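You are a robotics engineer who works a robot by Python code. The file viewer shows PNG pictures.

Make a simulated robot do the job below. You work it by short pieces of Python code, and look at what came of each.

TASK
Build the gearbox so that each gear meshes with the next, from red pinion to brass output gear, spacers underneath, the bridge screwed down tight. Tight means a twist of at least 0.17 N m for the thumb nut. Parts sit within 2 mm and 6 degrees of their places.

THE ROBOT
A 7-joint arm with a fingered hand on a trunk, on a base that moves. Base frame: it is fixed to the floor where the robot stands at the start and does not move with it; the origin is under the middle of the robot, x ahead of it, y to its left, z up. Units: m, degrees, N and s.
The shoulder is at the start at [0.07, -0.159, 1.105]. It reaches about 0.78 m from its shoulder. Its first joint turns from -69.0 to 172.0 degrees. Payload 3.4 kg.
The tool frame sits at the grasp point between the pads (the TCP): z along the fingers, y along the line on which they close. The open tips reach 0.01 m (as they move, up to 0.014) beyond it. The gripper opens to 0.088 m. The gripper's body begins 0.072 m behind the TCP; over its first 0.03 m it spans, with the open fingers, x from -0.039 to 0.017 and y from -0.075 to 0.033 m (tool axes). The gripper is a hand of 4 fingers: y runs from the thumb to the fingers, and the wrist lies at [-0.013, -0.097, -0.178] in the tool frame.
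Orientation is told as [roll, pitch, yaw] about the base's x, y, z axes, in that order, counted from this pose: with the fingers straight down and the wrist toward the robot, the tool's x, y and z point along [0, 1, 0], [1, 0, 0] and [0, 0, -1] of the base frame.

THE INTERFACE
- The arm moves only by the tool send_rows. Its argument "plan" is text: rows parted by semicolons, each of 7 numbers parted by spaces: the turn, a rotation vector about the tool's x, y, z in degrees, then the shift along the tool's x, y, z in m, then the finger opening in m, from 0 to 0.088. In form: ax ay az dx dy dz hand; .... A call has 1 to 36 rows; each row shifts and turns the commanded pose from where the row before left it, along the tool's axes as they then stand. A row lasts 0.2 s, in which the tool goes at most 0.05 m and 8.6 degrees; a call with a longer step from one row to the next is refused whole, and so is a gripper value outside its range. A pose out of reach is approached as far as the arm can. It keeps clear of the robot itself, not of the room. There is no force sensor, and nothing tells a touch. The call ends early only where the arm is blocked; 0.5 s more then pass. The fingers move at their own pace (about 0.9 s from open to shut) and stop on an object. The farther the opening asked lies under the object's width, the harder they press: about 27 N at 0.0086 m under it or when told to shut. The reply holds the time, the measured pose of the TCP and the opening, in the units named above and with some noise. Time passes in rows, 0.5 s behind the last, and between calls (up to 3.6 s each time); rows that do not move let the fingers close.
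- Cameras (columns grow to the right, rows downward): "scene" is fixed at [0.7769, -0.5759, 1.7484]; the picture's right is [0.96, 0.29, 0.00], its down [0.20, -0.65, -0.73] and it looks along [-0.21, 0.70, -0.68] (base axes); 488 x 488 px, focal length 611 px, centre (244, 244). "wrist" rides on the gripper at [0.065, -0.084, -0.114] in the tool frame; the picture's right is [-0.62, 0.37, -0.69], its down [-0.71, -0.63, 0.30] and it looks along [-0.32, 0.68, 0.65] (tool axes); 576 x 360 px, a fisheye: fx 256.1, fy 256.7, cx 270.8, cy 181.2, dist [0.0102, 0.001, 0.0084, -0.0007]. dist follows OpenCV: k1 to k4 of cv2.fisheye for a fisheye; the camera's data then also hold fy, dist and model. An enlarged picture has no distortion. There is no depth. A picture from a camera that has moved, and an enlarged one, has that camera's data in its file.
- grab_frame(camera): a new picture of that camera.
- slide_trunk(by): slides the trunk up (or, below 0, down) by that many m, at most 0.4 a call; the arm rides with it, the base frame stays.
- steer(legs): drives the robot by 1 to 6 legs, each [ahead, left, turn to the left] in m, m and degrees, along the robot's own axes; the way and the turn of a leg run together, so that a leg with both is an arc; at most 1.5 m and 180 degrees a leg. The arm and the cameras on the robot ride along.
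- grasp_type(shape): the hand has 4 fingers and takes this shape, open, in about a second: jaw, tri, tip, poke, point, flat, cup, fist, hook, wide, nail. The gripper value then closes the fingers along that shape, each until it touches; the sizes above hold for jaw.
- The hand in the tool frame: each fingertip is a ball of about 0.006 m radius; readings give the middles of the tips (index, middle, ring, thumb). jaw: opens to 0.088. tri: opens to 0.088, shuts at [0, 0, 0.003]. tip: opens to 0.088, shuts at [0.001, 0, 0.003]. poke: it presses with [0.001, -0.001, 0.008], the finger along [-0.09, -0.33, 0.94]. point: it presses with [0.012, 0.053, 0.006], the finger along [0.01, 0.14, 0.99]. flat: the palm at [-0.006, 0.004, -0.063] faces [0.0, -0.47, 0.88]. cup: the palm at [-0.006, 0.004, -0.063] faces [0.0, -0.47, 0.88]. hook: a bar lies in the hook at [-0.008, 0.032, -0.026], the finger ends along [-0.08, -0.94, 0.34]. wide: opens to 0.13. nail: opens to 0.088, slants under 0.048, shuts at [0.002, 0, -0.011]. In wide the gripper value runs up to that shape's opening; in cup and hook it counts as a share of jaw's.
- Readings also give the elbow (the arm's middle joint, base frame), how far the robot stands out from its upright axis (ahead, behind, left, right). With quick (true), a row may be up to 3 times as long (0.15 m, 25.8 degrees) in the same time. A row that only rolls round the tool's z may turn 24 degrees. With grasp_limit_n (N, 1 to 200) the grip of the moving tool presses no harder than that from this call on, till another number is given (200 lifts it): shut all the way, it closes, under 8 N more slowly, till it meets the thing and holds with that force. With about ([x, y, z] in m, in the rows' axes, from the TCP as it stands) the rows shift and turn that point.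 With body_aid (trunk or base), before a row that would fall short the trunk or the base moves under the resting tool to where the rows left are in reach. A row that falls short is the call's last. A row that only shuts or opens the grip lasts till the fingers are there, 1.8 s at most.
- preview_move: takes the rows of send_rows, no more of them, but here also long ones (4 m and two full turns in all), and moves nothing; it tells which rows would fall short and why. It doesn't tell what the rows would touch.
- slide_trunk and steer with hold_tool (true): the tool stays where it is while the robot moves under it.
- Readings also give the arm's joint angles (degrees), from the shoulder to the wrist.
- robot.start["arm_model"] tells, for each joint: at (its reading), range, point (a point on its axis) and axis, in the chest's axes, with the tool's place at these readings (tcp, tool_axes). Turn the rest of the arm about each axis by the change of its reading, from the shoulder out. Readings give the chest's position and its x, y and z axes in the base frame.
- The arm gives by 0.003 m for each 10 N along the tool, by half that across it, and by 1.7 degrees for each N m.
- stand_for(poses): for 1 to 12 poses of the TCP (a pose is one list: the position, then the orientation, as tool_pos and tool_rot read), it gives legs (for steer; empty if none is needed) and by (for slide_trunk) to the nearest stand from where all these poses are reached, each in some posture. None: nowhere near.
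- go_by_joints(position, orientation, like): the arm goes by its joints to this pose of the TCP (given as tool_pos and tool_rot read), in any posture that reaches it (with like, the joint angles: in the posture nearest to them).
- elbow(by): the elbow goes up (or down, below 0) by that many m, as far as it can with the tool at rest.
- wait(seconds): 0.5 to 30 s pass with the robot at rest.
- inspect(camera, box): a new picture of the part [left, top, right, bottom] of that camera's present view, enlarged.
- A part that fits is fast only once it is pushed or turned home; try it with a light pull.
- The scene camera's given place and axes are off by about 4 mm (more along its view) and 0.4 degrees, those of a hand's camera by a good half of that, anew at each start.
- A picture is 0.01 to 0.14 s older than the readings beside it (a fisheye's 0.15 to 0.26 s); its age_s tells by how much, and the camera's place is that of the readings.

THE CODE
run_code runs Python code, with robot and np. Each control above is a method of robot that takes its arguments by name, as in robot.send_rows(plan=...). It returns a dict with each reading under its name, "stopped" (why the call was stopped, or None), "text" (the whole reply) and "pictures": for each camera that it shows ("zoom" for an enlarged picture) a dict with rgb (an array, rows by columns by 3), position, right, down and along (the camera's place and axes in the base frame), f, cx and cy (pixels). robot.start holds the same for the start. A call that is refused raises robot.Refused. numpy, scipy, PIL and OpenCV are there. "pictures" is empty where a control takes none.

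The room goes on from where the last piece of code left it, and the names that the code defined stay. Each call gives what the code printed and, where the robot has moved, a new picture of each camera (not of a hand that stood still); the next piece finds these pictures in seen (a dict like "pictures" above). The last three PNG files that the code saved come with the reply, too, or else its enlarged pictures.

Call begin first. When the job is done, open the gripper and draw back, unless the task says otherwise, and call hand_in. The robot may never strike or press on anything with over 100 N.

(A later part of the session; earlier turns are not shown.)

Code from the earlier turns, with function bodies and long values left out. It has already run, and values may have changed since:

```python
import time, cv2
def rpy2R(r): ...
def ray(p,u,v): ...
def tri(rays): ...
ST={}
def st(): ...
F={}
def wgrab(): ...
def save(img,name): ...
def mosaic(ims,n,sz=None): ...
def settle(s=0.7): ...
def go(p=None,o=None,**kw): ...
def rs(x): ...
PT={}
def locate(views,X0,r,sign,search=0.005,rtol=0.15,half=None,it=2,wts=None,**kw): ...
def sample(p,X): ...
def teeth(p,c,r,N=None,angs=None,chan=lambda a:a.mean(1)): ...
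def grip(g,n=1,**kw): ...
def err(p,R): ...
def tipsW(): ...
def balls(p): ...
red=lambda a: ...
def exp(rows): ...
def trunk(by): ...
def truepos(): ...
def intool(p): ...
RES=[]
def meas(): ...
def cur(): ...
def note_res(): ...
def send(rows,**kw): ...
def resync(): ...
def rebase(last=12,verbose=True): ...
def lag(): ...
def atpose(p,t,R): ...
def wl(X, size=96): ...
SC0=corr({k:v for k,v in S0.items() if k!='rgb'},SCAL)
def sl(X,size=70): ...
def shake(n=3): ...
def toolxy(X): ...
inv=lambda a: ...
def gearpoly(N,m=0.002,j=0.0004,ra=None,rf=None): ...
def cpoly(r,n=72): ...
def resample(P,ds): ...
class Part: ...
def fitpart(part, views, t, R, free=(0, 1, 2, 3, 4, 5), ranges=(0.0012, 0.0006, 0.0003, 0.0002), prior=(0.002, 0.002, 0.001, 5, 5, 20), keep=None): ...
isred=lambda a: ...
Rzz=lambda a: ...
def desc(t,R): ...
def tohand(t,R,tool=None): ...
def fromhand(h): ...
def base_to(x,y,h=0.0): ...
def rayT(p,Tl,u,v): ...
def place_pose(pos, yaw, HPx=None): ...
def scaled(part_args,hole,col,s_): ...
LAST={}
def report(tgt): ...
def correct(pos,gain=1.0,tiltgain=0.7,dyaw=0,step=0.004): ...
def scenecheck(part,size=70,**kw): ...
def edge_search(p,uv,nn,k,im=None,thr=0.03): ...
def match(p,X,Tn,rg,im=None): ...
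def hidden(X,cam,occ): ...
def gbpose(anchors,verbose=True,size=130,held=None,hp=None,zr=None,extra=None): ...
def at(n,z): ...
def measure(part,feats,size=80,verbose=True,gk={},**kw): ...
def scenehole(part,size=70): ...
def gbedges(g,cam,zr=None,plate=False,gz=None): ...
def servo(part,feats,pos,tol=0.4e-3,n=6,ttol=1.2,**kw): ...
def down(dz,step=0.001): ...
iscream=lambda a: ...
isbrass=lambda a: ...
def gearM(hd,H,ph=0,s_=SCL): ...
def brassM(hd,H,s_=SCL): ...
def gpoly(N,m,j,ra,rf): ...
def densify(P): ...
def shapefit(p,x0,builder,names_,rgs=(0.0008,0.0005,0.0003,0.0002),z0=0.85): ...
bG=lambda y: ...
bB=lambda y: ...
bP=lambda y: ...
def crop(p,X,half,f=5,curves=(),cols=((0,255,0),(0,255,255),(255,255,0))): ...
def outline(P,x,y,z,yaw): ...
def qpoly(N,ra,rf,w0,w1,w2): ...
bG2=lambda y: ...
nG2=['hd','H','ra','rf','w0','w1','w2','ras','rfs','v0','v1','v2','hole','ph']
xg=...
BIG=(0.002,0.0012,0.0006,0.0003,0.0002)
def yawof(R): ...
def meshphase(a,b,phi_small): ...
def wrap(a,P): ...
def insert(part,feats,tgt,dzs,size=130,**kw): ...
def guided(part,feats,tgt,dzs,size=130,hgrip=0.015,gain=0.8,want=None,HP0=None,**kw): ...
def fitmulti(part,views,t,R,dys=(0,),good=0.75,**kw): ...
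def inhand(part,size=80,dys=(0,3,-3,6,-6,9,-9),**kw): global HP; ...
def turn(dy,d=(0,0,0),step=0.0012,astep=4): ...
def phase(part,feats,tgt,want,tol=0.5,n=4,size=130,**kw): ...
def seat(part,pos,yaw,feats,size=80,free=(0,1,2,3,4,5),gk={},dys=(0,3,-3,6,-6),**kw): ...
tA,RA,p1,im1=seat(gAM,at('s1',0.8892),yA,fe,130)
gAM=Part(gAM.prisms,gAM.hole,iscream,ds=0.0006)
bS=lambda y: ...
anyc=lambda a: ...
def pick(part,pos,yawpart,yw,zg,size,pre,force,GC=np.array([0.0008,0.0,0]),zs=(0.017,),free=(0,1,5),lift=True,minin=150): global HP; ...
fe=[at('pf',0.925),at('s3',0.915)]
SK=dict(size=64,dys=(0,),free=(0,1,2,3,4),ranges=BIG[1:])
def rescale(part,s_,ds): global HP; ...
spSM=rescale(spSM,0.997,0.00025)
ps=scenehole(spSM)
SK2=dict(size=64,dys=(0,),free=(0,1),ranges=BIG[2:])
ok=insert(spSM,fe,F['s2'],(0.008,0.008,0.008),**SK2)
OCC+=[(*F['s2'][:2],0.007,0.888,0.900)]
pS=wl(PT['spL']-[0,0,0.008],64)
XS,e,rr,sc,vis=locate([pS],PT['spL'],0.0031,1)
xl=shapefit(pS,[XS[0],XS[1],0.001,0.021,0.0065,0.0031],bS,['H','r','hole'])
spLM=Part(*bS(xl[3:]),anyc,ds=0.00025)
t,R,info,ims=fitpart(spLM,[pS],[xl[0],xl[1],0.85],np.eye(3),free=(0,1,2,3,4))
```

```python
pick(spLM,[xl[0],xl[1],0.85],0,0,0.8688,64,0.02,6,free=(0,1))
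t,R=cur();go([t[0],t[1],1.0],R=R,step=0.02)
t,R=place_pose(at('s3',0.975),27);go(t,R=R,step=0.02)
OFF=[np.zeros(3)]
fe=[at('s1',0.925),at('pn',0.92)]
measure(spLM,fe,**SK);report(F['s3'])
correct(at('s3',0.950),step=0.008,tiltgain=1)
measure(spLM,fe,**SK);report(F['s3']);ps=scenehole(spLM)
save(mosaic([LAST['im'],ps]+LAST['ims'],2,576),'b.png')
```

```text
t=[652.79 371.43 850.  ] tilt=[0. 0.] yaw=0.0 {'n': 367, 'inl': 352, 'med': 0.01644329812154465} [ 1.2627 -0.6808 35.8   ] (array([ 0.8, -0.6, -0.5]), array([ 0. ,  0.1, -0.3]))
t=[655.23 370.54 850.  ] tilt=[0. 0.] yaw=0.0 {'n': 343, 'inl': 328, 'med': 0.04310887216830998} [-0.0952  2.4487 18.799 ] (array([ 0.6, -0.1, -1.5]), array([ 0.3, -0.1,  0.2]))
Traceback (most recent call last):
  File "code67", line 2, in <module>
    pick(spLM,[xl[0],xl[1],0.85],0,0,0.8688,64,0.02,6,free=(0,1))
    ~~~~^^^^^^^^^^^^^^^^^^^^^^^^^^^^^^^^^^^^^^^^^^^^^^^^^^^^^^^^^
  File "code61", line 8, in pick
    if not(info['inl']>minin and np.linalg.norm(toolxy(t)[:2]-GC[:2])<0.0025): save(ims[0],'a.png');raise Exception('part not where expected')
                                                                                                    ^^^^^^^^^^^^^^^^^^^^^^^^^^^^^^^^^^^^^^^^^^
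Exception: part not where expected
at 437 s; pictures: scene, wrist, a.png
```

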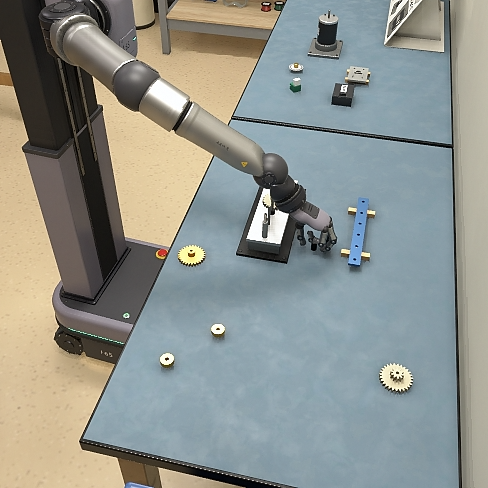

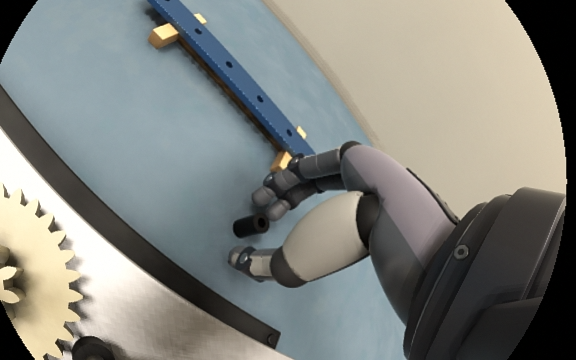

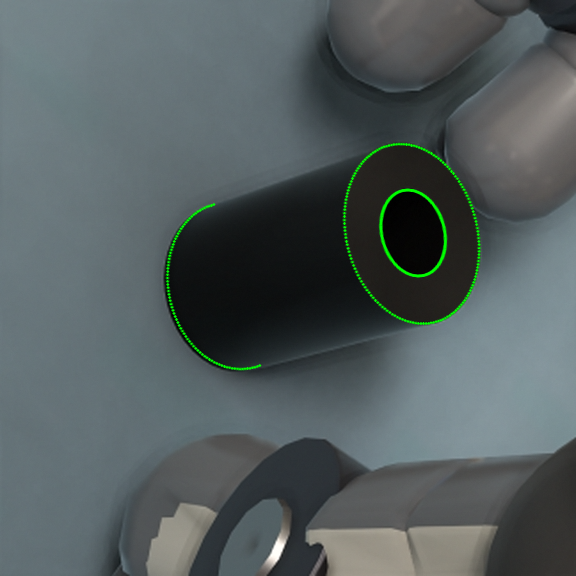

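```python
st();p=wl([xl[0],xl[1],0.86],64);t,R,info,ims=fitpart(spLM,[p],[0.6552,0.3705,0.85],np.eye(3),free=(0,1,2),ranges=BIG);print(desc(t,R),info,toolxy(t)*1000)
save(mosaic([ims[0],sl([0.59,0.36,0.93],110)],2,700),'a.png')
```

```text
{'time': 436.5, 'tool_pos': [0.6534, 0.3705, 0.8673], 'tool_rot': [0.3, -0.1, 0.2], 'finger_gap': 0.0289, 'joint angles': [92.6, 38.3, 46.7, 54.3, -69.7, -21.9, 12.9], 'elbow': [0.2977, 0.3573, 1.1851], 'robot x, y, heading': [0.0005, 0.6747, -0.8], 'chest position': [-0.0001, 0.6755, 1.1947]}
t=[654.12 371.35 851.44] tilt=[0. 0.] yaw=0.0 {'n': 440, 'inl': 434, 'med': 0.012218998565952953} [ 0.7203  1.3391 17.3598]
at 437 s; pictures: a.png
```

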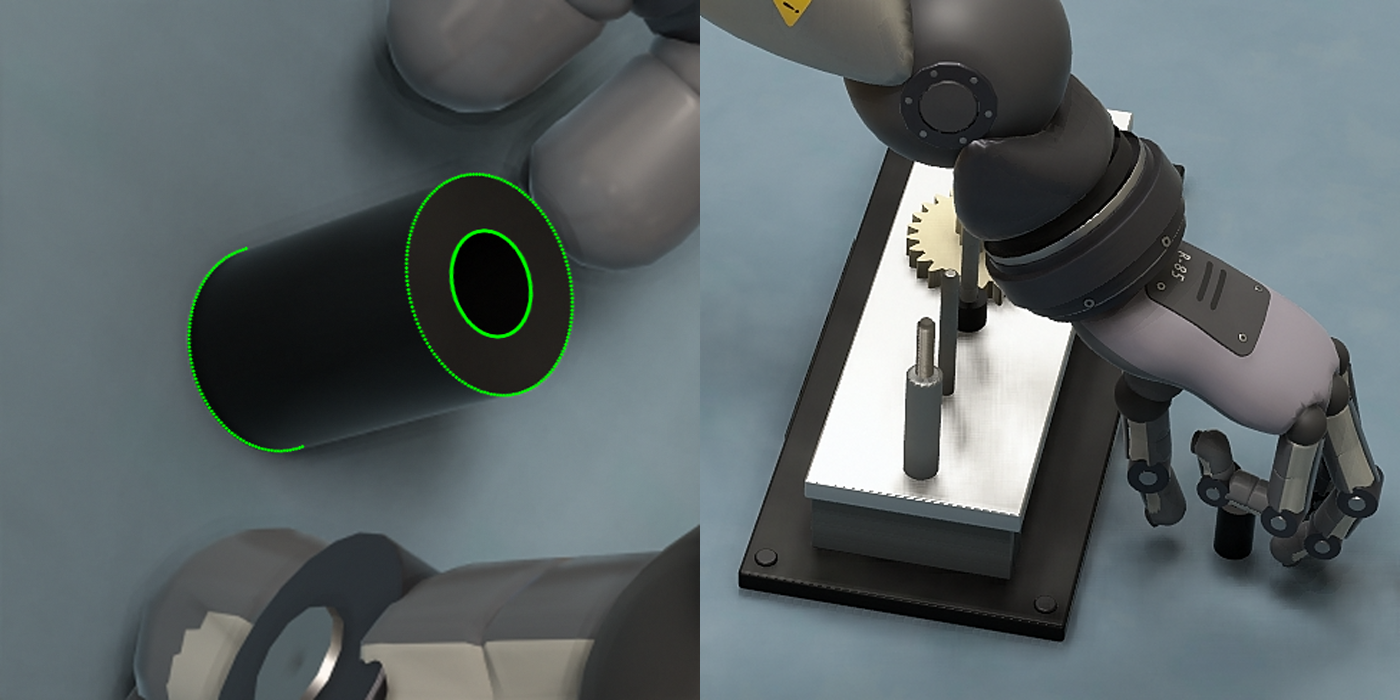

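```python
t,R=cur();go(t+[0.001,0,0.001],R=R);settle(0.5)
p=wl([xl[0],xl[1],0.86],64);t,R,info,ims=fitpart(spLM,[p],[0.654,0.371,0.851],np.eye(3),free=(0,1,2),ranges=BIG);print(desc(t,R),info,toolxy(t)*1000)
assert np.linalg.norm(toolxy(t)[:2]-[0.0005,0])<0.0018
HP=tohand(t,R);grip(0.02,2,grasp_limit_n=6);grip(0.0,3,grasp_limit_n=6);settle(0.5)
info,im=inhand(spLM,**SK);print(HP[0]*1000,desc(*fromhand(HP)),info,ST['fingertips'])
down(-0.012,0.003);down(-0.02,0.01);settle(0.5);info,im=inhand(spLM,**SK);print(HP[0]*1000,desc(*fromhand(HP)),info)
assert info['inl']>200
t,R=cur();go([t[0],t[1],1.0],R=R,step=0.02)
t,R=place_pose(at('s3',0.975),27);go(t,R=R,step=0.02)
OFF=[np.zeros(3)]
fe=[at('s1',0.925),at('pn',0.92)]
measure(spLM,fe,**SK);report(F['s3'])
correct(at('s3',0.950),step=0.008,tiltgain=1)
measure(spLM,fe,**SK);report(F['s3']);ps=scenehole(spLM)
save(mosaic([LAST['im'],ps]+LAST['ims'],2,576),'b.png')
```

```text
t=[653.94 371.37 850.97] tilt=[0. 0.] yaw=0.0 {'n': 449, 'inl': 444, 'med': 0.013561855938382413} [ 0.737   0.1567 18.8247]
[ 0.6396  0.2009 18.206 ] t=[653.99 371.27 851.59] tilt=[ 3.33 -0.01] yaw=0.0 {'n': 401, 'inl': 398, 'med': 0.010308242016478987} [[0.0083, 0.0084, 0.0039], [-0.0061, 0.0084, 0.0022], [-0.0214, -0.0051, -0.0514], [-0.0001, -0.0083, 0.0024]]
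[ 0.1094  0.6504 18.4893] t=[654.44 370.74 883.31] tilt=[2.21 2.58] yaw=0.0 {'n': 419, 'inl': 417, 'med': 0.009224431695089859}
gb n=391 inl=365 d=[-0.43  0.95 -1.83] rot=[ 0.08 -0.2   0.25] sd=[0.14 0.09 0.15]
off [0.74 0.5 ] z 973.01 tilt [-1.3  -0.35] yaw 27.3 HP [-0.83  1.41 18.64] inl 360/367 true-cmd [-0.43  0.95 -1.83]
gb n=365 inl=351 d=[-0.7   0.53 -1.9 ] rot=[0.11 0.13 0.18] sd=[0.1  0.05 0.11]
off [-0.53 -0.53] z 949.98 tilt [0.27 0.3 ] yaw 27.3 HP [-0.86  1.22 18.57] inl 350/357 true-cmd [-0.7   0.53 -1.9 ]
scene: hole off [-0.39  0.8   0.  ] score 0.57 depth corr -0.55 [0.11, 0.11]
at 450 s; pictures: scene, wrist, b.png
```

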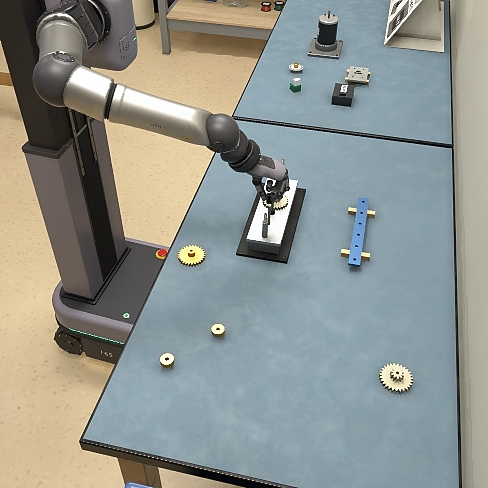

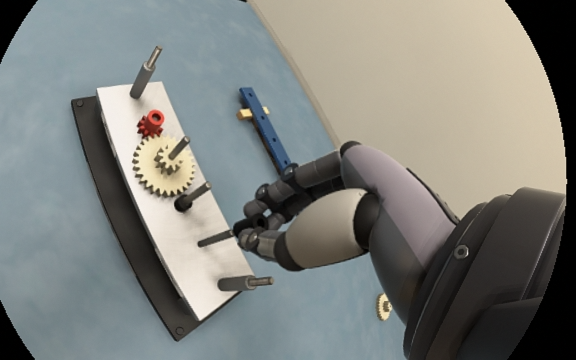

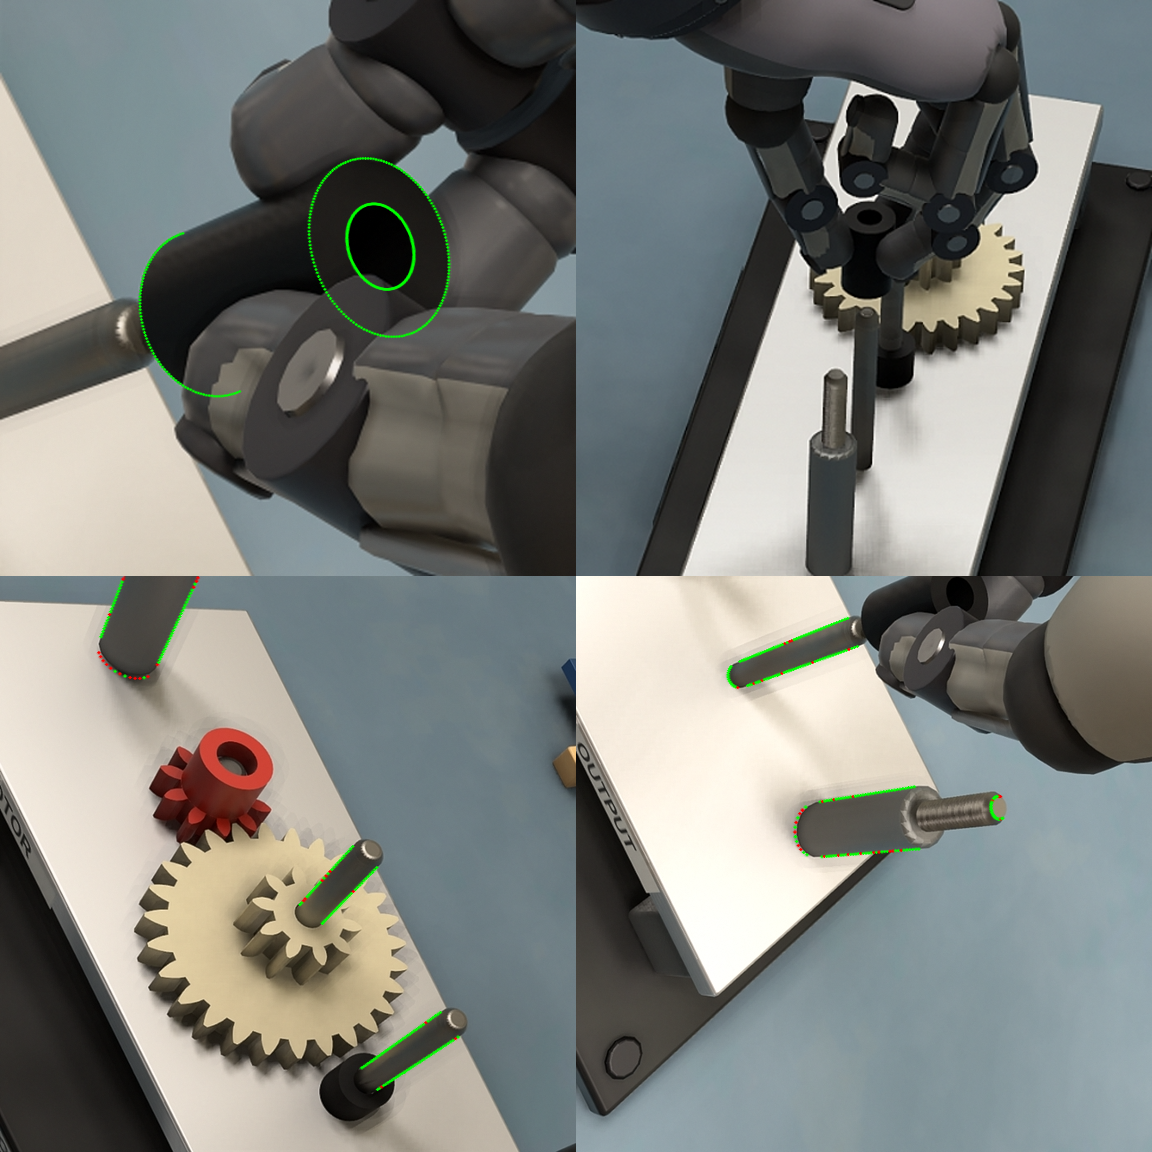

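```python
spLM=rescale(spLM,0.998,0.00025)
ok=servo(spLM,fe,at('s3',0.9428),tol=0.45e-3,n=7,ttol=1.2,**SK);print(ok);ps=scenehole(spLM)
if ok: ok=insert(spLM,fe,F['s3'],(0.003,0.002,0.003,0.004,0.005),**SK)
save(mosaic([LAST['im'],sl(LAST['tp'],70)],2,576),'a.png')
```

```text
off [-0.6  -0.57] z 950.39 tilt [0.25 0.29] yaw 27.2 HP [-0.76  1.09 18.37] inl 346/357 true-cmd [-0.62  0.47 -1.7 ]
off [-0.24 -0.71] z 943.75 tilt [0.28 0.29] yaw 27.2 HP [-0.74  1.06 18.32] inl 345/353 true-cmd [-0.67 -0.1  -0.79]
off [-0.45  0.01] z 942.22 tilt [0.3  0.33] yaw 27.2 HP [-0.75  1.05 18.32] inl 344/350 true-cmd [-1.05  0.11 -1.38]
True
scene: hole off [-0.37 -0.13  0.  ] score 0.55 depth corr -0.25 [0.15, 0.15]
off [-0.31  0.17] z 938.16 tilt [ 0.96 -3.07] yaw 27.2 HP [-0.04  1.15 18.94] inl 328/336 true-cmd [-0.67 -0.44 -1.85]
off [-0.37 -0.04] z 936.92 tilt [-0.26 -2.07] yaw 27.2 HP [-0.07  1.4  18.58] inl 323/328 true-cmd [-0.99 -0.72 -1.45]
off [-0.27 -0.03] z 933.88 tilt [ 0.14 -1.28] yaw 27.2 HP [-0.25  1.2  18.63] inl 323/330 true-cmd [-0.78 -0.48 -1.43]
off [-0.39  0.15] z 930.01 tilt [ 1.73 -1.89] yaw 27.3 HP [ 0.08  0.88 18.46] inl 345/352 true-cmd [-0.5  -0.43 -1.49]
off [-0.37  0.1 ] z 925.88 tilt [ 1.33 -1.31] yaw 27.3 HP [ 0.26  0.97 18.2 ] inl 339/346 true-cmd [-0.47 -0.68 -0.88]
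at 460 s; pictures: scene, wrist, a.png
```

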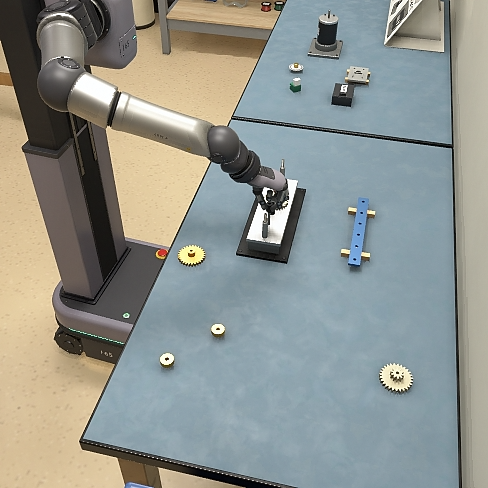

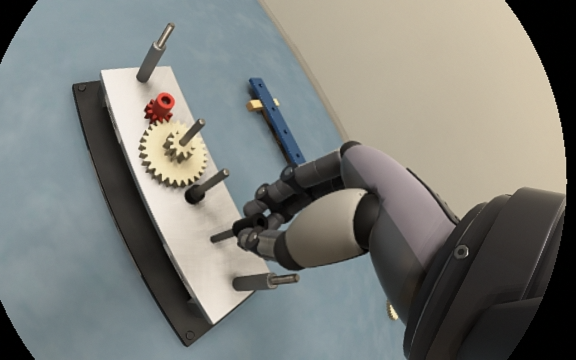

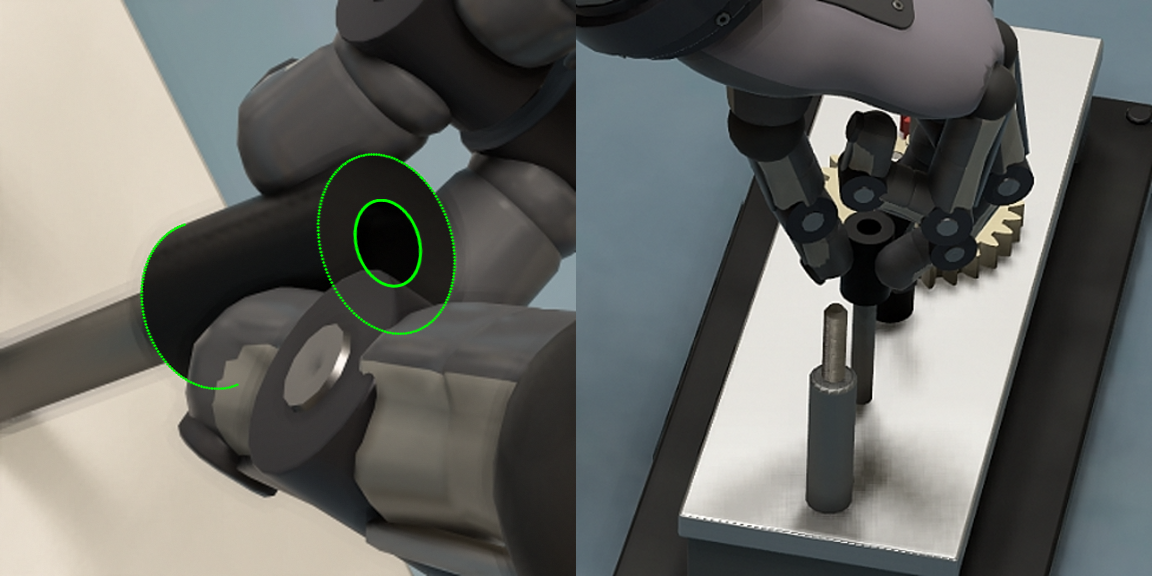

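```python
t,R=LAST['T']
for n,v in (('DIP',[-0.0281,-0.007,-0.041]),('PIP',[-0.0323,0.0138,-0.0314]),('palm',[-0.039,-0.015,-0.075])):
    w=t+R@np.array(v)-[0,0,0.034];print(n,np.linalg.norm(w[:2]-F['pn'][:2]),w[2])
t,R=cur();go(t+[-0.0002,0.0004,-0.005],R=R,step=0.001);measure(spLM,fe,verbose=False,**SK2);report(F['s3'])
ok=insert(spLM,fe,F['s3'],(0.007,0.008,0.008,0.006),**SK2)
if ok:
    grip(0.026,3);down(-0.012,0.003);down(-0.06,0.008)
    OCC+=[(*F['s3'][:2],0.007,0.888,0.910)]
    t1,R1,p1,im1=seat(spLM,at('s3',0.8892),0,fe,64,free=(0,1,2),dys=(0,))
    save(mosaic([im1,sl(at('s2',0.9),70)],2,576),'a.png')
else: save(mosaic([LAST['im'],sl(LAST['tp'],70)],2,576),'a.png')
```

```text
DIP 0.0094398165517457 0.9493729862309679
PIP 0.028220879306898015 0.9398973353879163
palm 0.006665730335836003 0.982620237639712
off [-0.41  0.31] z 921.90 tilt [ 1.42 -1.31] yaw 27.3 HP [ 0.23  0.77 18.2 ] inl 209/256 true-cmd [-0.13 -0.75  0.14]
off [-0.46  0.23] z 914.12 tilt [ 1.46 -1.33] yaw 27.2 HP [ 0.24  0.94 18.2 ] inl 107/144 true-cmd [-0.32 -0.92 -0.64]
off [0.1  0.07] z 906.18 tilt [ 1.29 -1.25] yaw 27.4 HP [ 0.33  1.16 18.21] inl 90/133 true-cmd [ 0.03 -1.24 -0.57]
off [-0.2   0.19] z 898.10 tilt [ 1.34 -1.22] yaw 27.3 HP [ 0.36  1.05 18.21] inl 74/107 true-cmd [-0.13 -1.08 -0.66]
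off [0.11 0.22] z 891.60 tilt [ 1.28 -1.2 ] yaw 27.4 HP [ 0.26  1.   18.2 ] inl 113/133 true-cmd [ 0.14 -0.93 -1.15]
seat [-0.17  0.11 -0.04] t=[551.47 375.28 889.16] tilt=[0. 0.] yaw=0.0 {'n': 301, 'inl': 282, 'med': 0.014552467113425567} gb n=322 inl=298 d=[ 1.4  -1.54 -1.9 ] rot=[0.08 0.11 0.18] sd=[0.16 0.08 0.18]
at 476 s; pictures: scene, wrist, a.png
```

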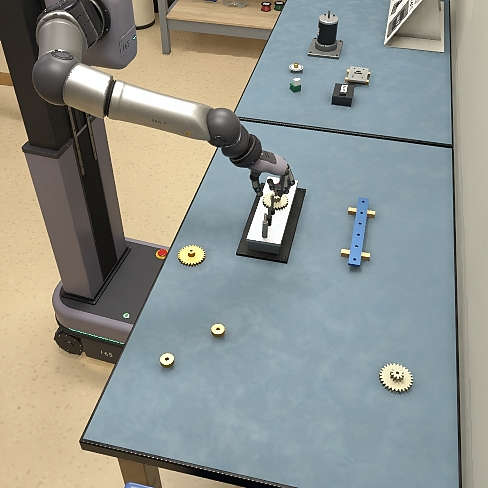

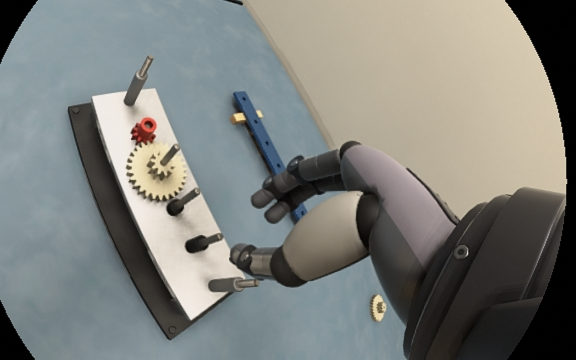

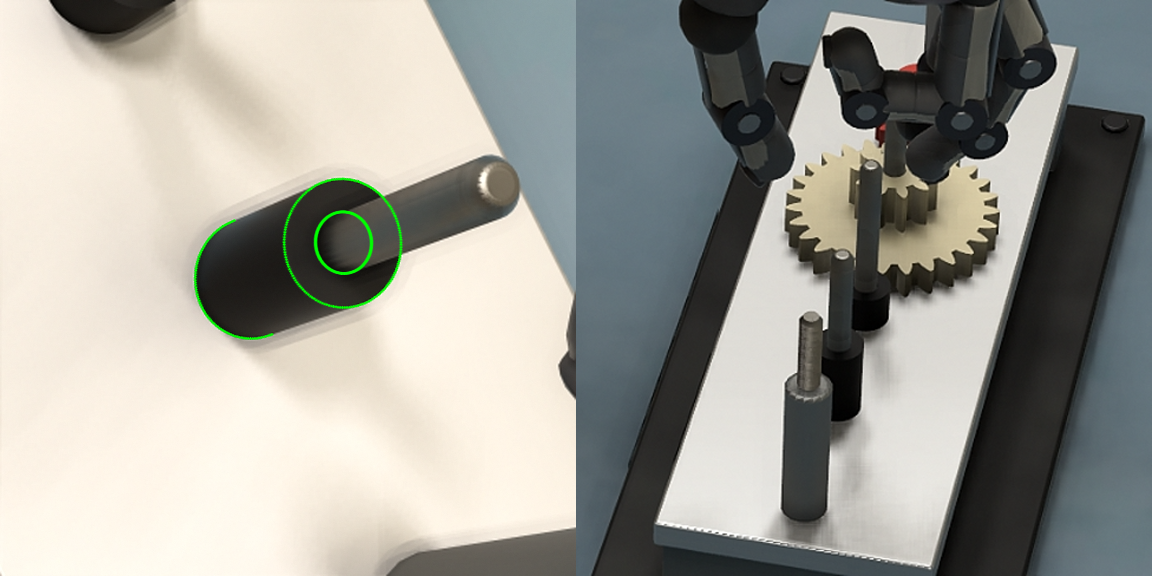

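```python
rs=[]
for (u,v),b in [((69,417),(-0.0042,-0.002)),((143,289),(-0.0015,0.5024)),((161,254),(0.0005,0.6747))]:
    o,d=ray(SC0,u,v);rs.append((o-[b[0],b[1],0],d))
print('estop',tri(rs))
t,R=cur();go([t[0],t[1],1.02],R=R,step=0.02);go([0.45,0.28,1.02],[0,0,0],step=0.025);go([0.30,0.25,1.0],[0,0,0],step=0.025);settle();st()
w=wgrab();save(cv2.resize(w['rgb'],None,fx=2,fy=2),'a.png')
save(robot.inspect(camera='scene',box=[20,220,220,420])['pictures']['zoom'],'b.png')
```

```text
estop (array([0.058 , 0.1533, 0.2347]), [2.42, 2.71, 5.1])
{'time': 482.2, 'tool_pos': [0.3019, 0.2466, 0.9956], 'tool_rot': [0.2, -0.2, 0.2], 'finger_gap': 0.027, 'joint angles': [124.8, 132.3, 69.6, 125.2, -101.2, -71.3, -6.5], 'elbow': [-0.0681, 0.2941, 1.0924], 'robot x, y, heading': [0.0005, 0.6747, -0.8], 'chest position': [-0.003, 0.6743, 1.1965]}
at 482 s; pictures: scene, wrist, a.png, b.png
```

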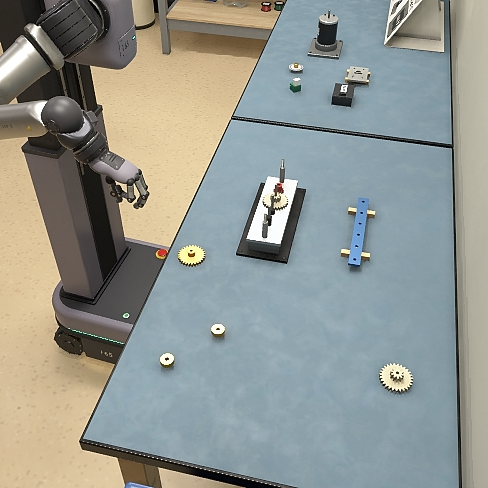

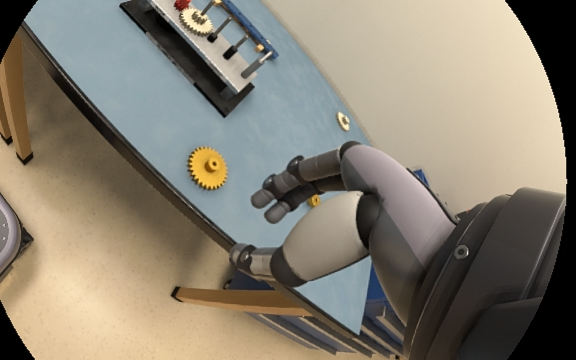

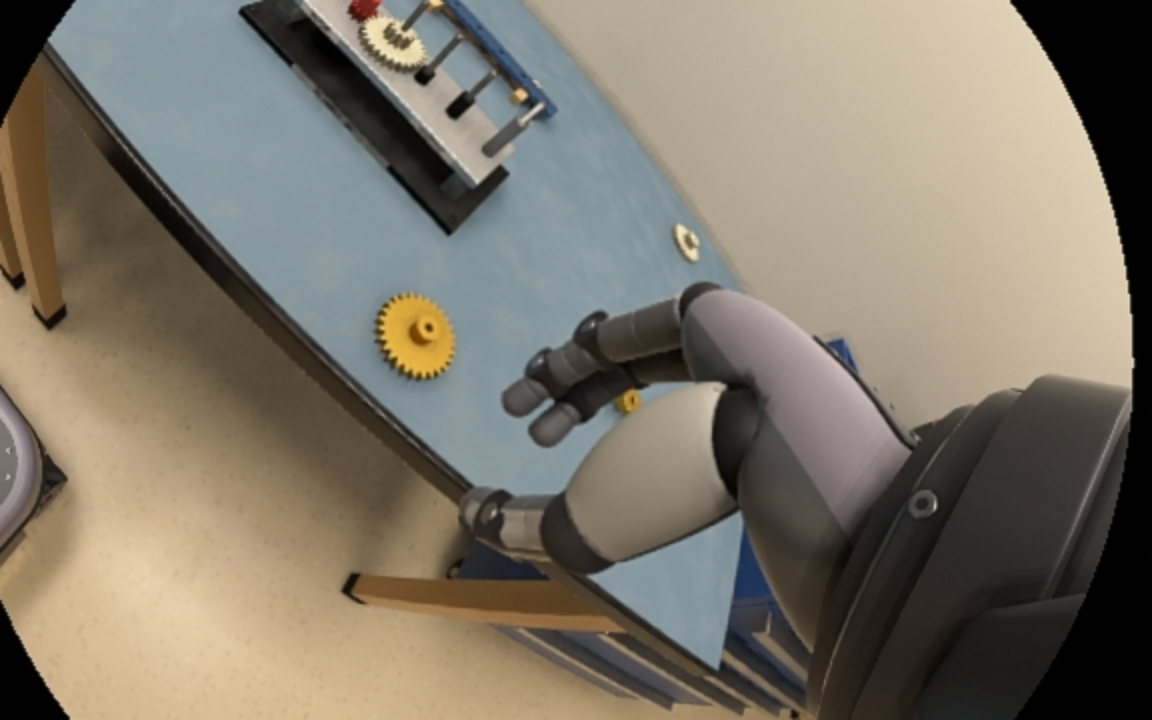

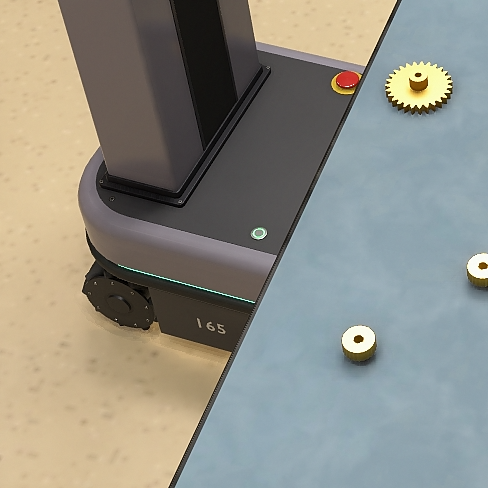

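```python
go([0.52,0.45,1.04],[0,0,0],step=0.025)
base_to(0.03,0.28);base_to(0.18,0.28);shake(3);rebase();st()
grip(0.044,1)
go([*PT['gB'][:2],1.0],[0,0,0],step=0.025);go([*PT['gB'][:2],0.92],[0,0,0],step=0.012);settle();rebase(5);st()
pB=wl([*PT['gB'][:2],0.86],130);XB,e,rr,sc,vis=locate([pB],[*PT['gB'][:2],0.870],0.0031,1);print(XB,sc)
ya=teeth(pB,[*XB[:2],0.858],0.027,27,angs=np.arange(-30,170,.5))[1];yb=teeth(pB,XB,0.0095,10)[1];print(ya,yb)
xgB=shapefit(pB,[XB[0],XB[1],ya/1000,*xg[3:-1],(yb-ya)/1000],bG2,nG2)
gBM=Part(*bG2(np.r_[xg[3:-1]*1.004,xgB[-1]]),iscream,ds=0.0006)
t,R,info,ims=fitpart(gBM,[pB],[xgB[0],xgB[1],0.85],Rzz(xgB[2]*1000),ranges=BIG);print(desc(t,R),info);save(ims[0],'a.png')
```

```text
base [0.0244, 0.2748, -1.0] [0.5489, 0.0446, 1.0396] [0.2, -0.1, 0.1]
base [0.1815, 0.2748, -1.1] [0.7053, 0.0493, 1.0399] [0.2, -0.1, 0.1]
rebase 7 [ 0.4   0.73 -0.97] [-0.07  0.13 -0.03] sd [0.54 0.64 0.81] [0.07 0.09 0.18]
{'time': 497.5, 'tool_pos': [0.705, 0.0496, 1.0391], 'tool_rot': [0.1, 0.1, 0.4], 'finger_gap': 0.027, 'joint angles': [124.3, 65.2, 53.5, 111.7, -107.1, -54.1, 51.1], 'elbow': [0.3681, -0.1264, 1.2597], 'robot x, y, heading': [0.1814, 0.2748, -1.1], 'chest position': [0.1835, 0.2775, 1.1953]}
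rebase 9 [ 0.23 -0.12 -0.52] [-0.04 -0.04 -0.02] sd [0.71 0.44 0.75] [0.05 0.07 0.2 ]
{'time': 502.9, 'tool_pos': [0.861, 0.0888, 0.9194], 'tool_rot': [0.0, -0.1, 0.0], 'finger_gap': 0.0435, 'joint angles': [95.7, 30.1, 56.7, 60.0, -94.0, -34.5, 39.5], 'elbow': [0.5002, -0.0047, 1.2072], 'robot x, y, heading': [0.1814, 0.2748, -1.1], 'chest position': [0.1829, 0.2779, 1.195]}
[0.858  0.0895 0.87  ] [0.71]
10.830356129701554 28.91014301471463
{'x': 858.0, 'y': 89.49, 'yaw': 10.75, 'hd': 7.9, 'H': 19.91, 'ra': 28.81, 'rf': 24.6, 'w0': 1.99, 'w1': 1.48, 'w2': 0.42, 'ras': 11.82, 'rfs': 7.57, 'v0': 1.2, 'v1': 1.38, 'v2': 0.28, 'hole': 3.08, 'ph': 18.66} 840 0.012921200312448118
t=[858.42  89.16 849.03] tilt=[0.03 0.02] yaw=10.7 {'n': 830, 'inl': 786, 'med': 0.014142802821834702}
at 503 s; pictures: scene, wrist, a.png
```

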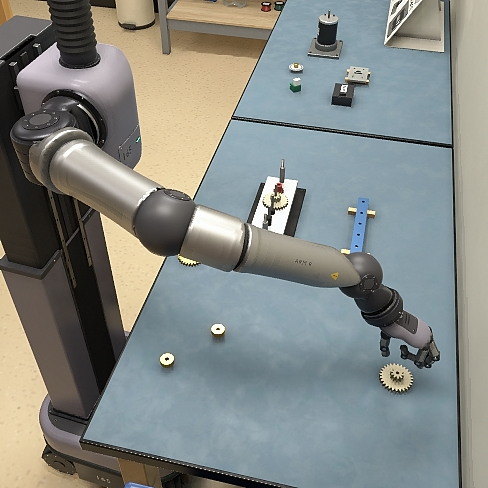

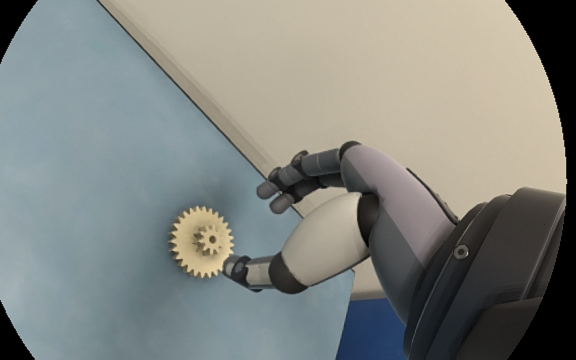

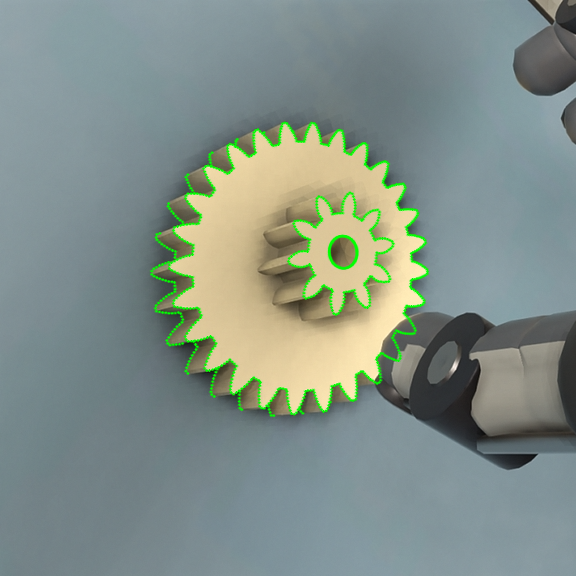

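```python
gBM.ninl=620
pick(gBM,t,yawof(R),11.4,0.8674,130,0.03,8,GC=np.array([0.0005,0.0,0]),free=(0,1,2,5),minin=300)
```

```text
t=[859.22  88.63 848.9 ] tilt=[0. 0.] yaw=10.8 {'n': 735, 'inl': 669, 'med': 0.025342156310995245} [-0.1822  0.6814 35.5002] (array([ 0.5, -0.2,  0.9]), array([ 0.3,  0.3, -0. ]))
t=[859.4   88.43 849.74] tilt=[0. 0.] yaw=10.9 {'n': 667, 'inl': 623, 'med': 0.021775794580536897} [ 0.2661  0.1351 17.6642] (array([-0.5,  0.3,  0.1]), array([ 0.2,  0.1, -0.2]))
0.0261 [[0.0065, 0.0225, 0.0039], [-0.007, 0.014, 0.0013], [-0.0211, -0.0047, -0.054], [0.0002, -0.0192, 0.0015]]
closed t=[857.68  88.26 849.57] tilt=[ 4.39 -0.74] yaw=7.7 [ 0.4391 -1.5866 17.8311] {'n': 204, 'inl': 92, 'med': 0.10328742439161122}
lifted t=[857.13  89.75 881.98] tilt=[ 6.14 -3.66] yaw=7.1 [ 2.0102 -1.8358 17.4211] {'n': 158, 'inl': 90, 'med': 0.07268723926255413} [[0.0064, 0.023, 0.0048], [-0.007, 0.014, 0.0013], [-0.0212, -0.0038, -0.0549], [-0.0001, -0.019, 0.0021]]
at 512 s; pictures: scene, wrist, a.png
```

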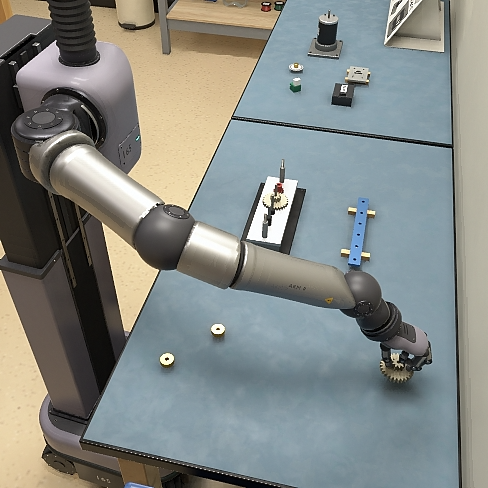

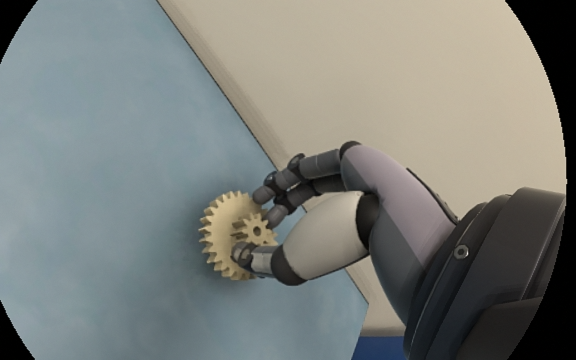

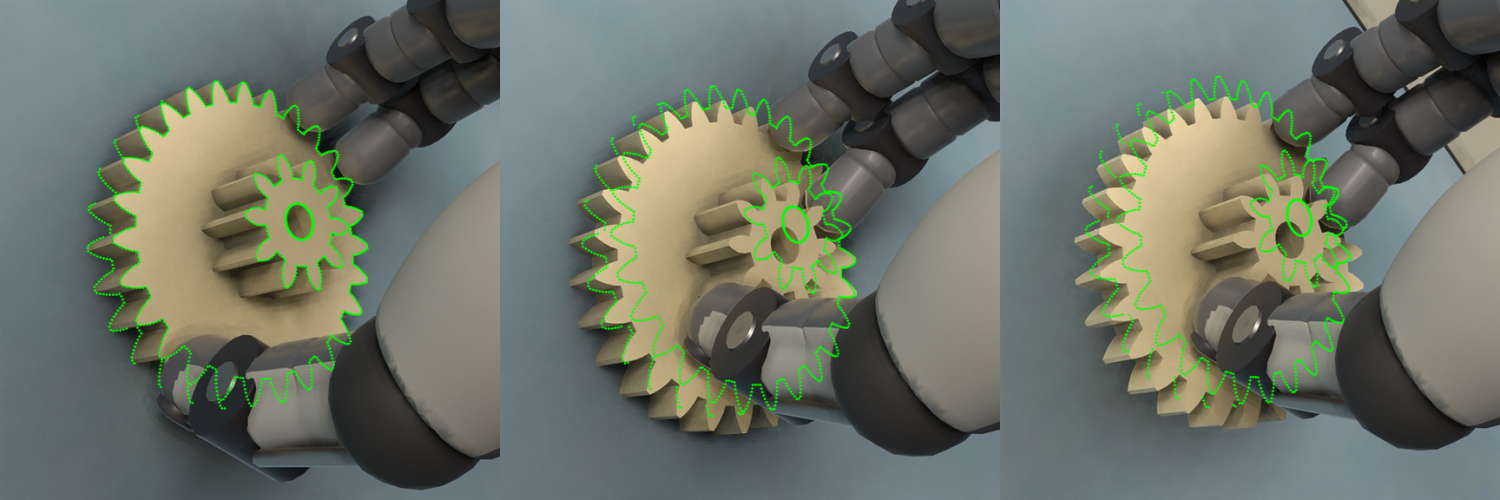

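```python
down(0.024,0.006);down(0.0075,0.002);settle(0.5)
grip(0.04,3);down(-0.008,0.003);down(-0.022,0.008);settle()
pB=wl([0.857,0.087,0.86],140);XB,e,rr,sc,vis=locate([pB],[0.857,0.086,0.8695],0.0031,1,search=0.008);print(XB,sc)
yb=teeth(pB,XB,0.0095,10)[1];print(yb)
gBM.ninl=700
t,R,info,ims=fitmulti(gBM,[pB],[*XB[:2],0.8495],Rzz(yb-18.66),[0,2,-2]+[36*k for k in range(1,10)],ranges=BIG,good=0.9);print(desc(t,R),info);save(ims[0],'a.png')
```

```text
[0.8559 0.089  0.8695] [0.73]
31.472337107139605
t=[856.35  88.78 848.83] tilt=[-0.23  0.18] yaw=13.5 {'n': 788, 'inl': 749, 'med': 0.015813992036252694}
at 520 s; pictures: scene, wrist, a.png
```

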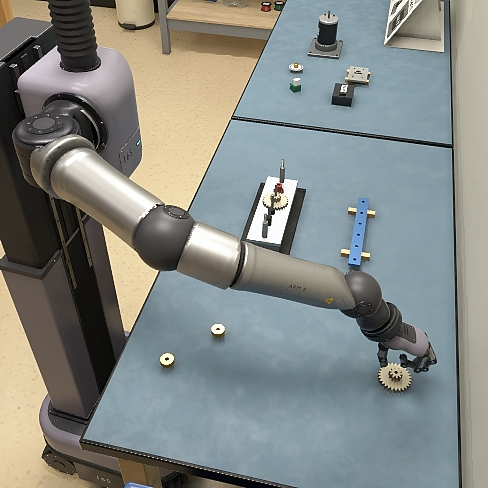

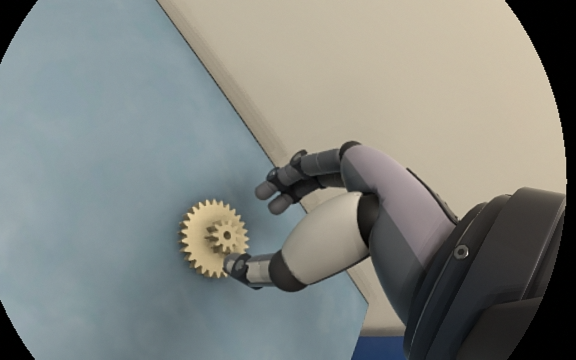

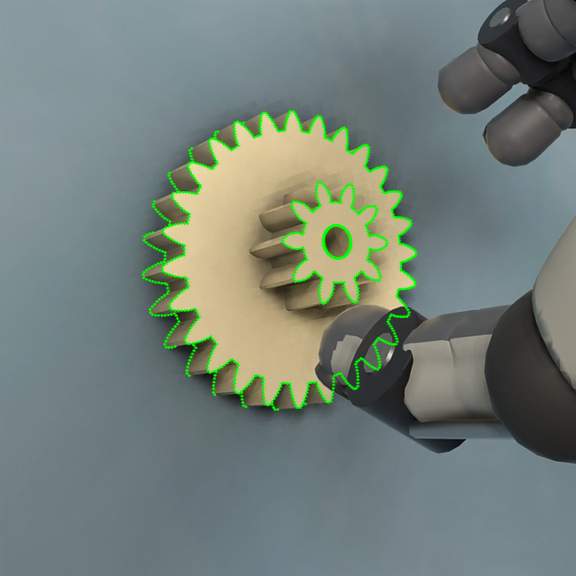

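```python
def pick2(part,pos,yawpart,yw,hz,size,pre,force,GC=np.array([0.0005,0.0,0]),minin=150,sym=False,ztol=0.0005):
    global HP
    Ry=rpy2R([0,0,yw]);pos=np.array(pos,float);grip(pre,2);dys=(0,) if sym else (0,3,-3,6,-6);fr=(0,1,2) if sym else (0,1,2,5)
    for i,dz in enumerate([0.016,0.002,0,0,0,0]):
        go(pos-Ry@GC+[0,0,hz+dz],R=Ry,step=0.006);settle(0.5)
        p=wl(pos+[0,0,part.H/2],size);t,R,info,ims=fitpart(part,[p],pos,Rzz(yawpart),free=fr,ranges=BIG);e=toolxy(t)-GC-[0,0,hz+dz];print(desc(t,R),info,(e*1000).round(2))
        if not(info['inl']>minin and np.linalg.norm(e)<0.004): save(ims[0],'a.png');raise Exception('part not where expected')
        if dz==0 and np.linalg.norm(e[:2])<0.001 and abs(e[2])<ztol: break
        pos=pos+(t-pos)*(0.7 if dz==0 else 1);yawpart=yawof(R)
    HP=tohand(t,R)
    grip(0.0,4,grasp_limit_n=force);settle(0.5);print(ST['finger_gap'],ST['fingertips'])
    info,im=inhand(part,size,ranges=BIG,dys=dys,free=(0,1,2,3,4) if sym else (0,1,2,3,4,5));print('closed',desc(*fromhand(HP)),HP[0]*1000,info);out=[ims[0],im]
    ft=np.array(ST['fingertips']);good=abs(ft[0,1]-ft[1,1])<0.005 and info['inl']>minin
    if good:
        down(-0.012,0.003);down(-0.02,0.01);settle(0.5)
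        info,im=inhand(part,size,ranges=BIG,dys=dys,free=(0,1,2,3,4) if sym else (0,1,2,3,4,5));print('lifted',desc(*fromhand(HP)),HP[0]*1000,info,ST['fingertips']);out.append(im)
    save(mosaic(out,3,500),'a.png');return good
print(pick2(gBM,t,yawof(R),14.2,0.019,130,0.034,8,minin=300))
```

```text
t=[857.2   88.75 849.69] tilt=[0. 0.] yaw=13.7 {'n': 751, 'inl': 693, 'med': 0.029852801954879257} [-0.24  0.82 -0.86]
t=[856.42  88.46 850.23] tilt=[0. 0.] yaw=13.7 {'n': 667, 'inl': 598, 'med': 0.026420550626773173} [-0.09 -0.83 -0.54]
t=[857.19  89.51 849.25] tilt=[0. 0.] yaw=13.7 {'n': 652, 'inl': 584, 'med': 0.024536873727425385} [0.83 1.01 0.98]
t=[857.41  89.41 848.76] tilt=[0. 0.] yaw=13.7 {'n': 637, 'inl': 574, 'med': 0.024062569457868492} [0.1  0.49 0.78]
t=[857.13  89.46 849.52] tilt=[0. 0.] yaw=13.7 {'n': 664, 'inl': 601, 'med': 0.026701358092914105} [ 0.15 -0.11 -0.52]
t=[857.61  89.08 849.01] tilt=[0. 0.] yaw=13.7 {'n': 660, 'inl': 606, 'med': 0.025237426695626196} [-0.44  0.34  0.36]
0.0167 [[0.0072, 0.0149, 0.0033], [-0.0077, 0.0119, 0.002], [-0.0214, -0.0048, -0.0549], [-0.0002, -0.0152, 0.0022]]
closed t=[857.46  88.19 849.51] tilt=[0.08 0.62] yaw=14.0 [-0.7685 -0.024  18.8569] {'n': 666, 'inl': 629, 'med': 0.014775762951415305}
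lifted t=[857.42  88.18 881.53] tilt=[0.12 0.65] yaw=13.9 [-0.7671 -0.0627 18.8318] {'n': 645, 'inl': 621, 'med': 0.01526494565484949} [[0.0072, 0.0149, 0.0033], [-0.0077, 0.0119, 0.002], [-0.0207, -0.0038, -0.0548], [-0.0002, -0.0152, 0.0022]]
True
at 533 s; pictures: scene, wrist, a.png
```

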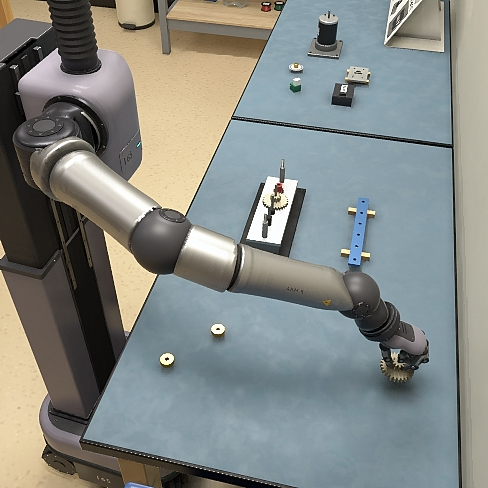

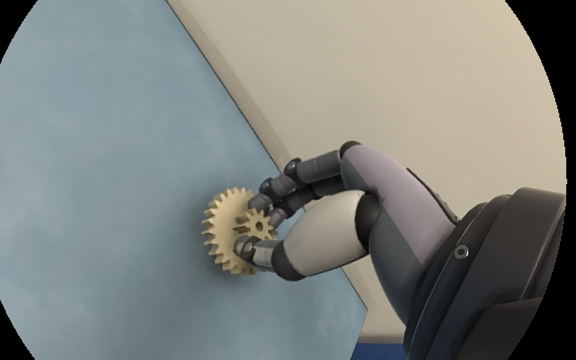

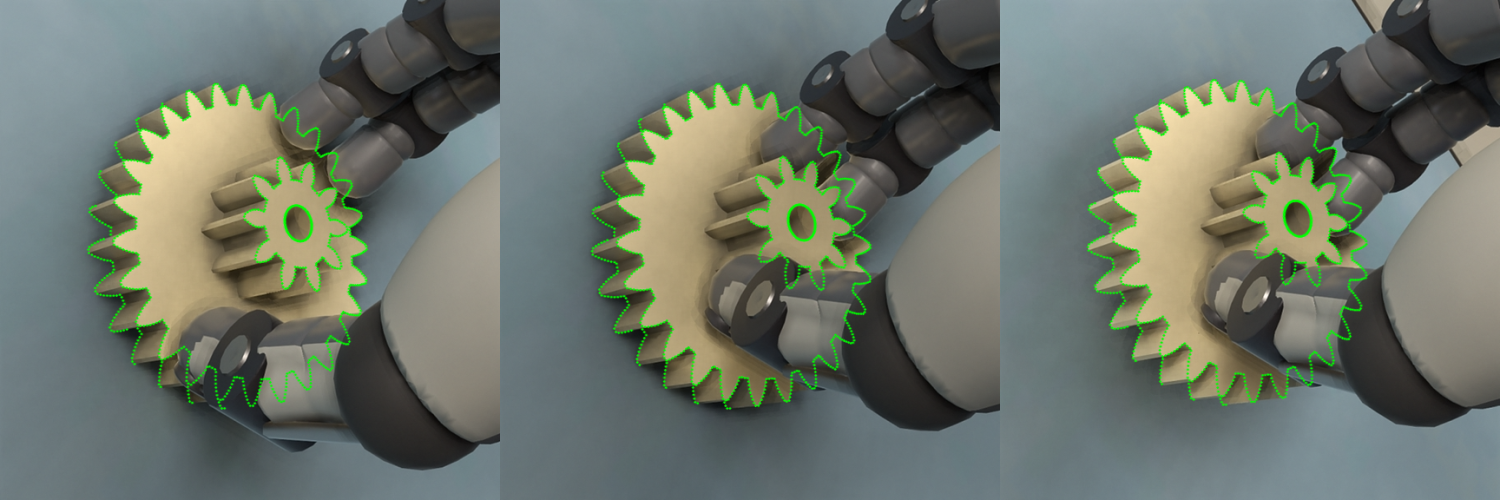

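```python
t,R=cur();go([0.82,t[1],0.97],R=R,step=0.015);go([0.70,0.11,1.03],[0,0,20],step=0.02)
base_to(0.0,0.54);shake(3);rebase()
info,im=inhand(gBM,130,ranges=BIG);print(desc(*fromhand(HP)),HP[0]*1000,info)
t,R=place_pose(at('s2',0.985),25);go(t,R=R,step=0.012)
OFF=[np.zeros(3)];fe=[at('pf',0.925),at('pn',0.915)]
measure(gBM,fe,130,ranges=BIG);report(F['s2'])
p=atpose(wl(at('s1',0.9),100),*LAST['T']);tA,RA,info,ims=fitmulti(gAM,[p],at('s1',0.8892),RA,(0,3,-3),free=(0,1,2,5),ranges=BIG);print(desc(tA,RA),info)
want=meshphase('s1','s2',yawof(RA)+xg[-1]*1000);dy=wrap(want-yawof(LAST['Rp']),360/27);print(want,dy)
save(mosaic([LAST['im'],ims[0]],2,576),'a.png')
```

```text
base [0.0016, 0.5436, -0.9] [0.5138, 0.3712, 1.0323] [0.2, -0.1, 20.1]
rebase 7 [ 1.56  1.3  -0.9 ] [0.03 0.16 0.03] sd [0.94 1.08 0.69] [0.06 0.09 0.14]
t=[ 515.36  371.58 1012.4 ] tilt=[-0.78  0.71] yaw=18.8 [-0.9614 -0.3026 18.9977] {'n': 675, 'inl': 636, 'med': 0.013718732449414345}
gb n=122 inl=94 d=[-1.99  0.98  2.02] rot=[ 0.01 -0.29 -0.12] sd=[0.28 0.39 0.36]
off [-2.76  1.34] z 987.03 tilt [ 0.69 -0.38] yaw 26.7 HP [-0.28 -0.93 19.  ] inl 654/691 true-cmd [-1.99  0.98  2.02]
t=[545.33 448.18 891.64] tilt=[-0.05  0.05] yaw=38.7 {'n': 793, 'inl': 714, 'med': 0.02572573031057694}
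11.28712895225336 -2.0739553983032772
at 547 s; pictures: scene, wrist, a.png
```

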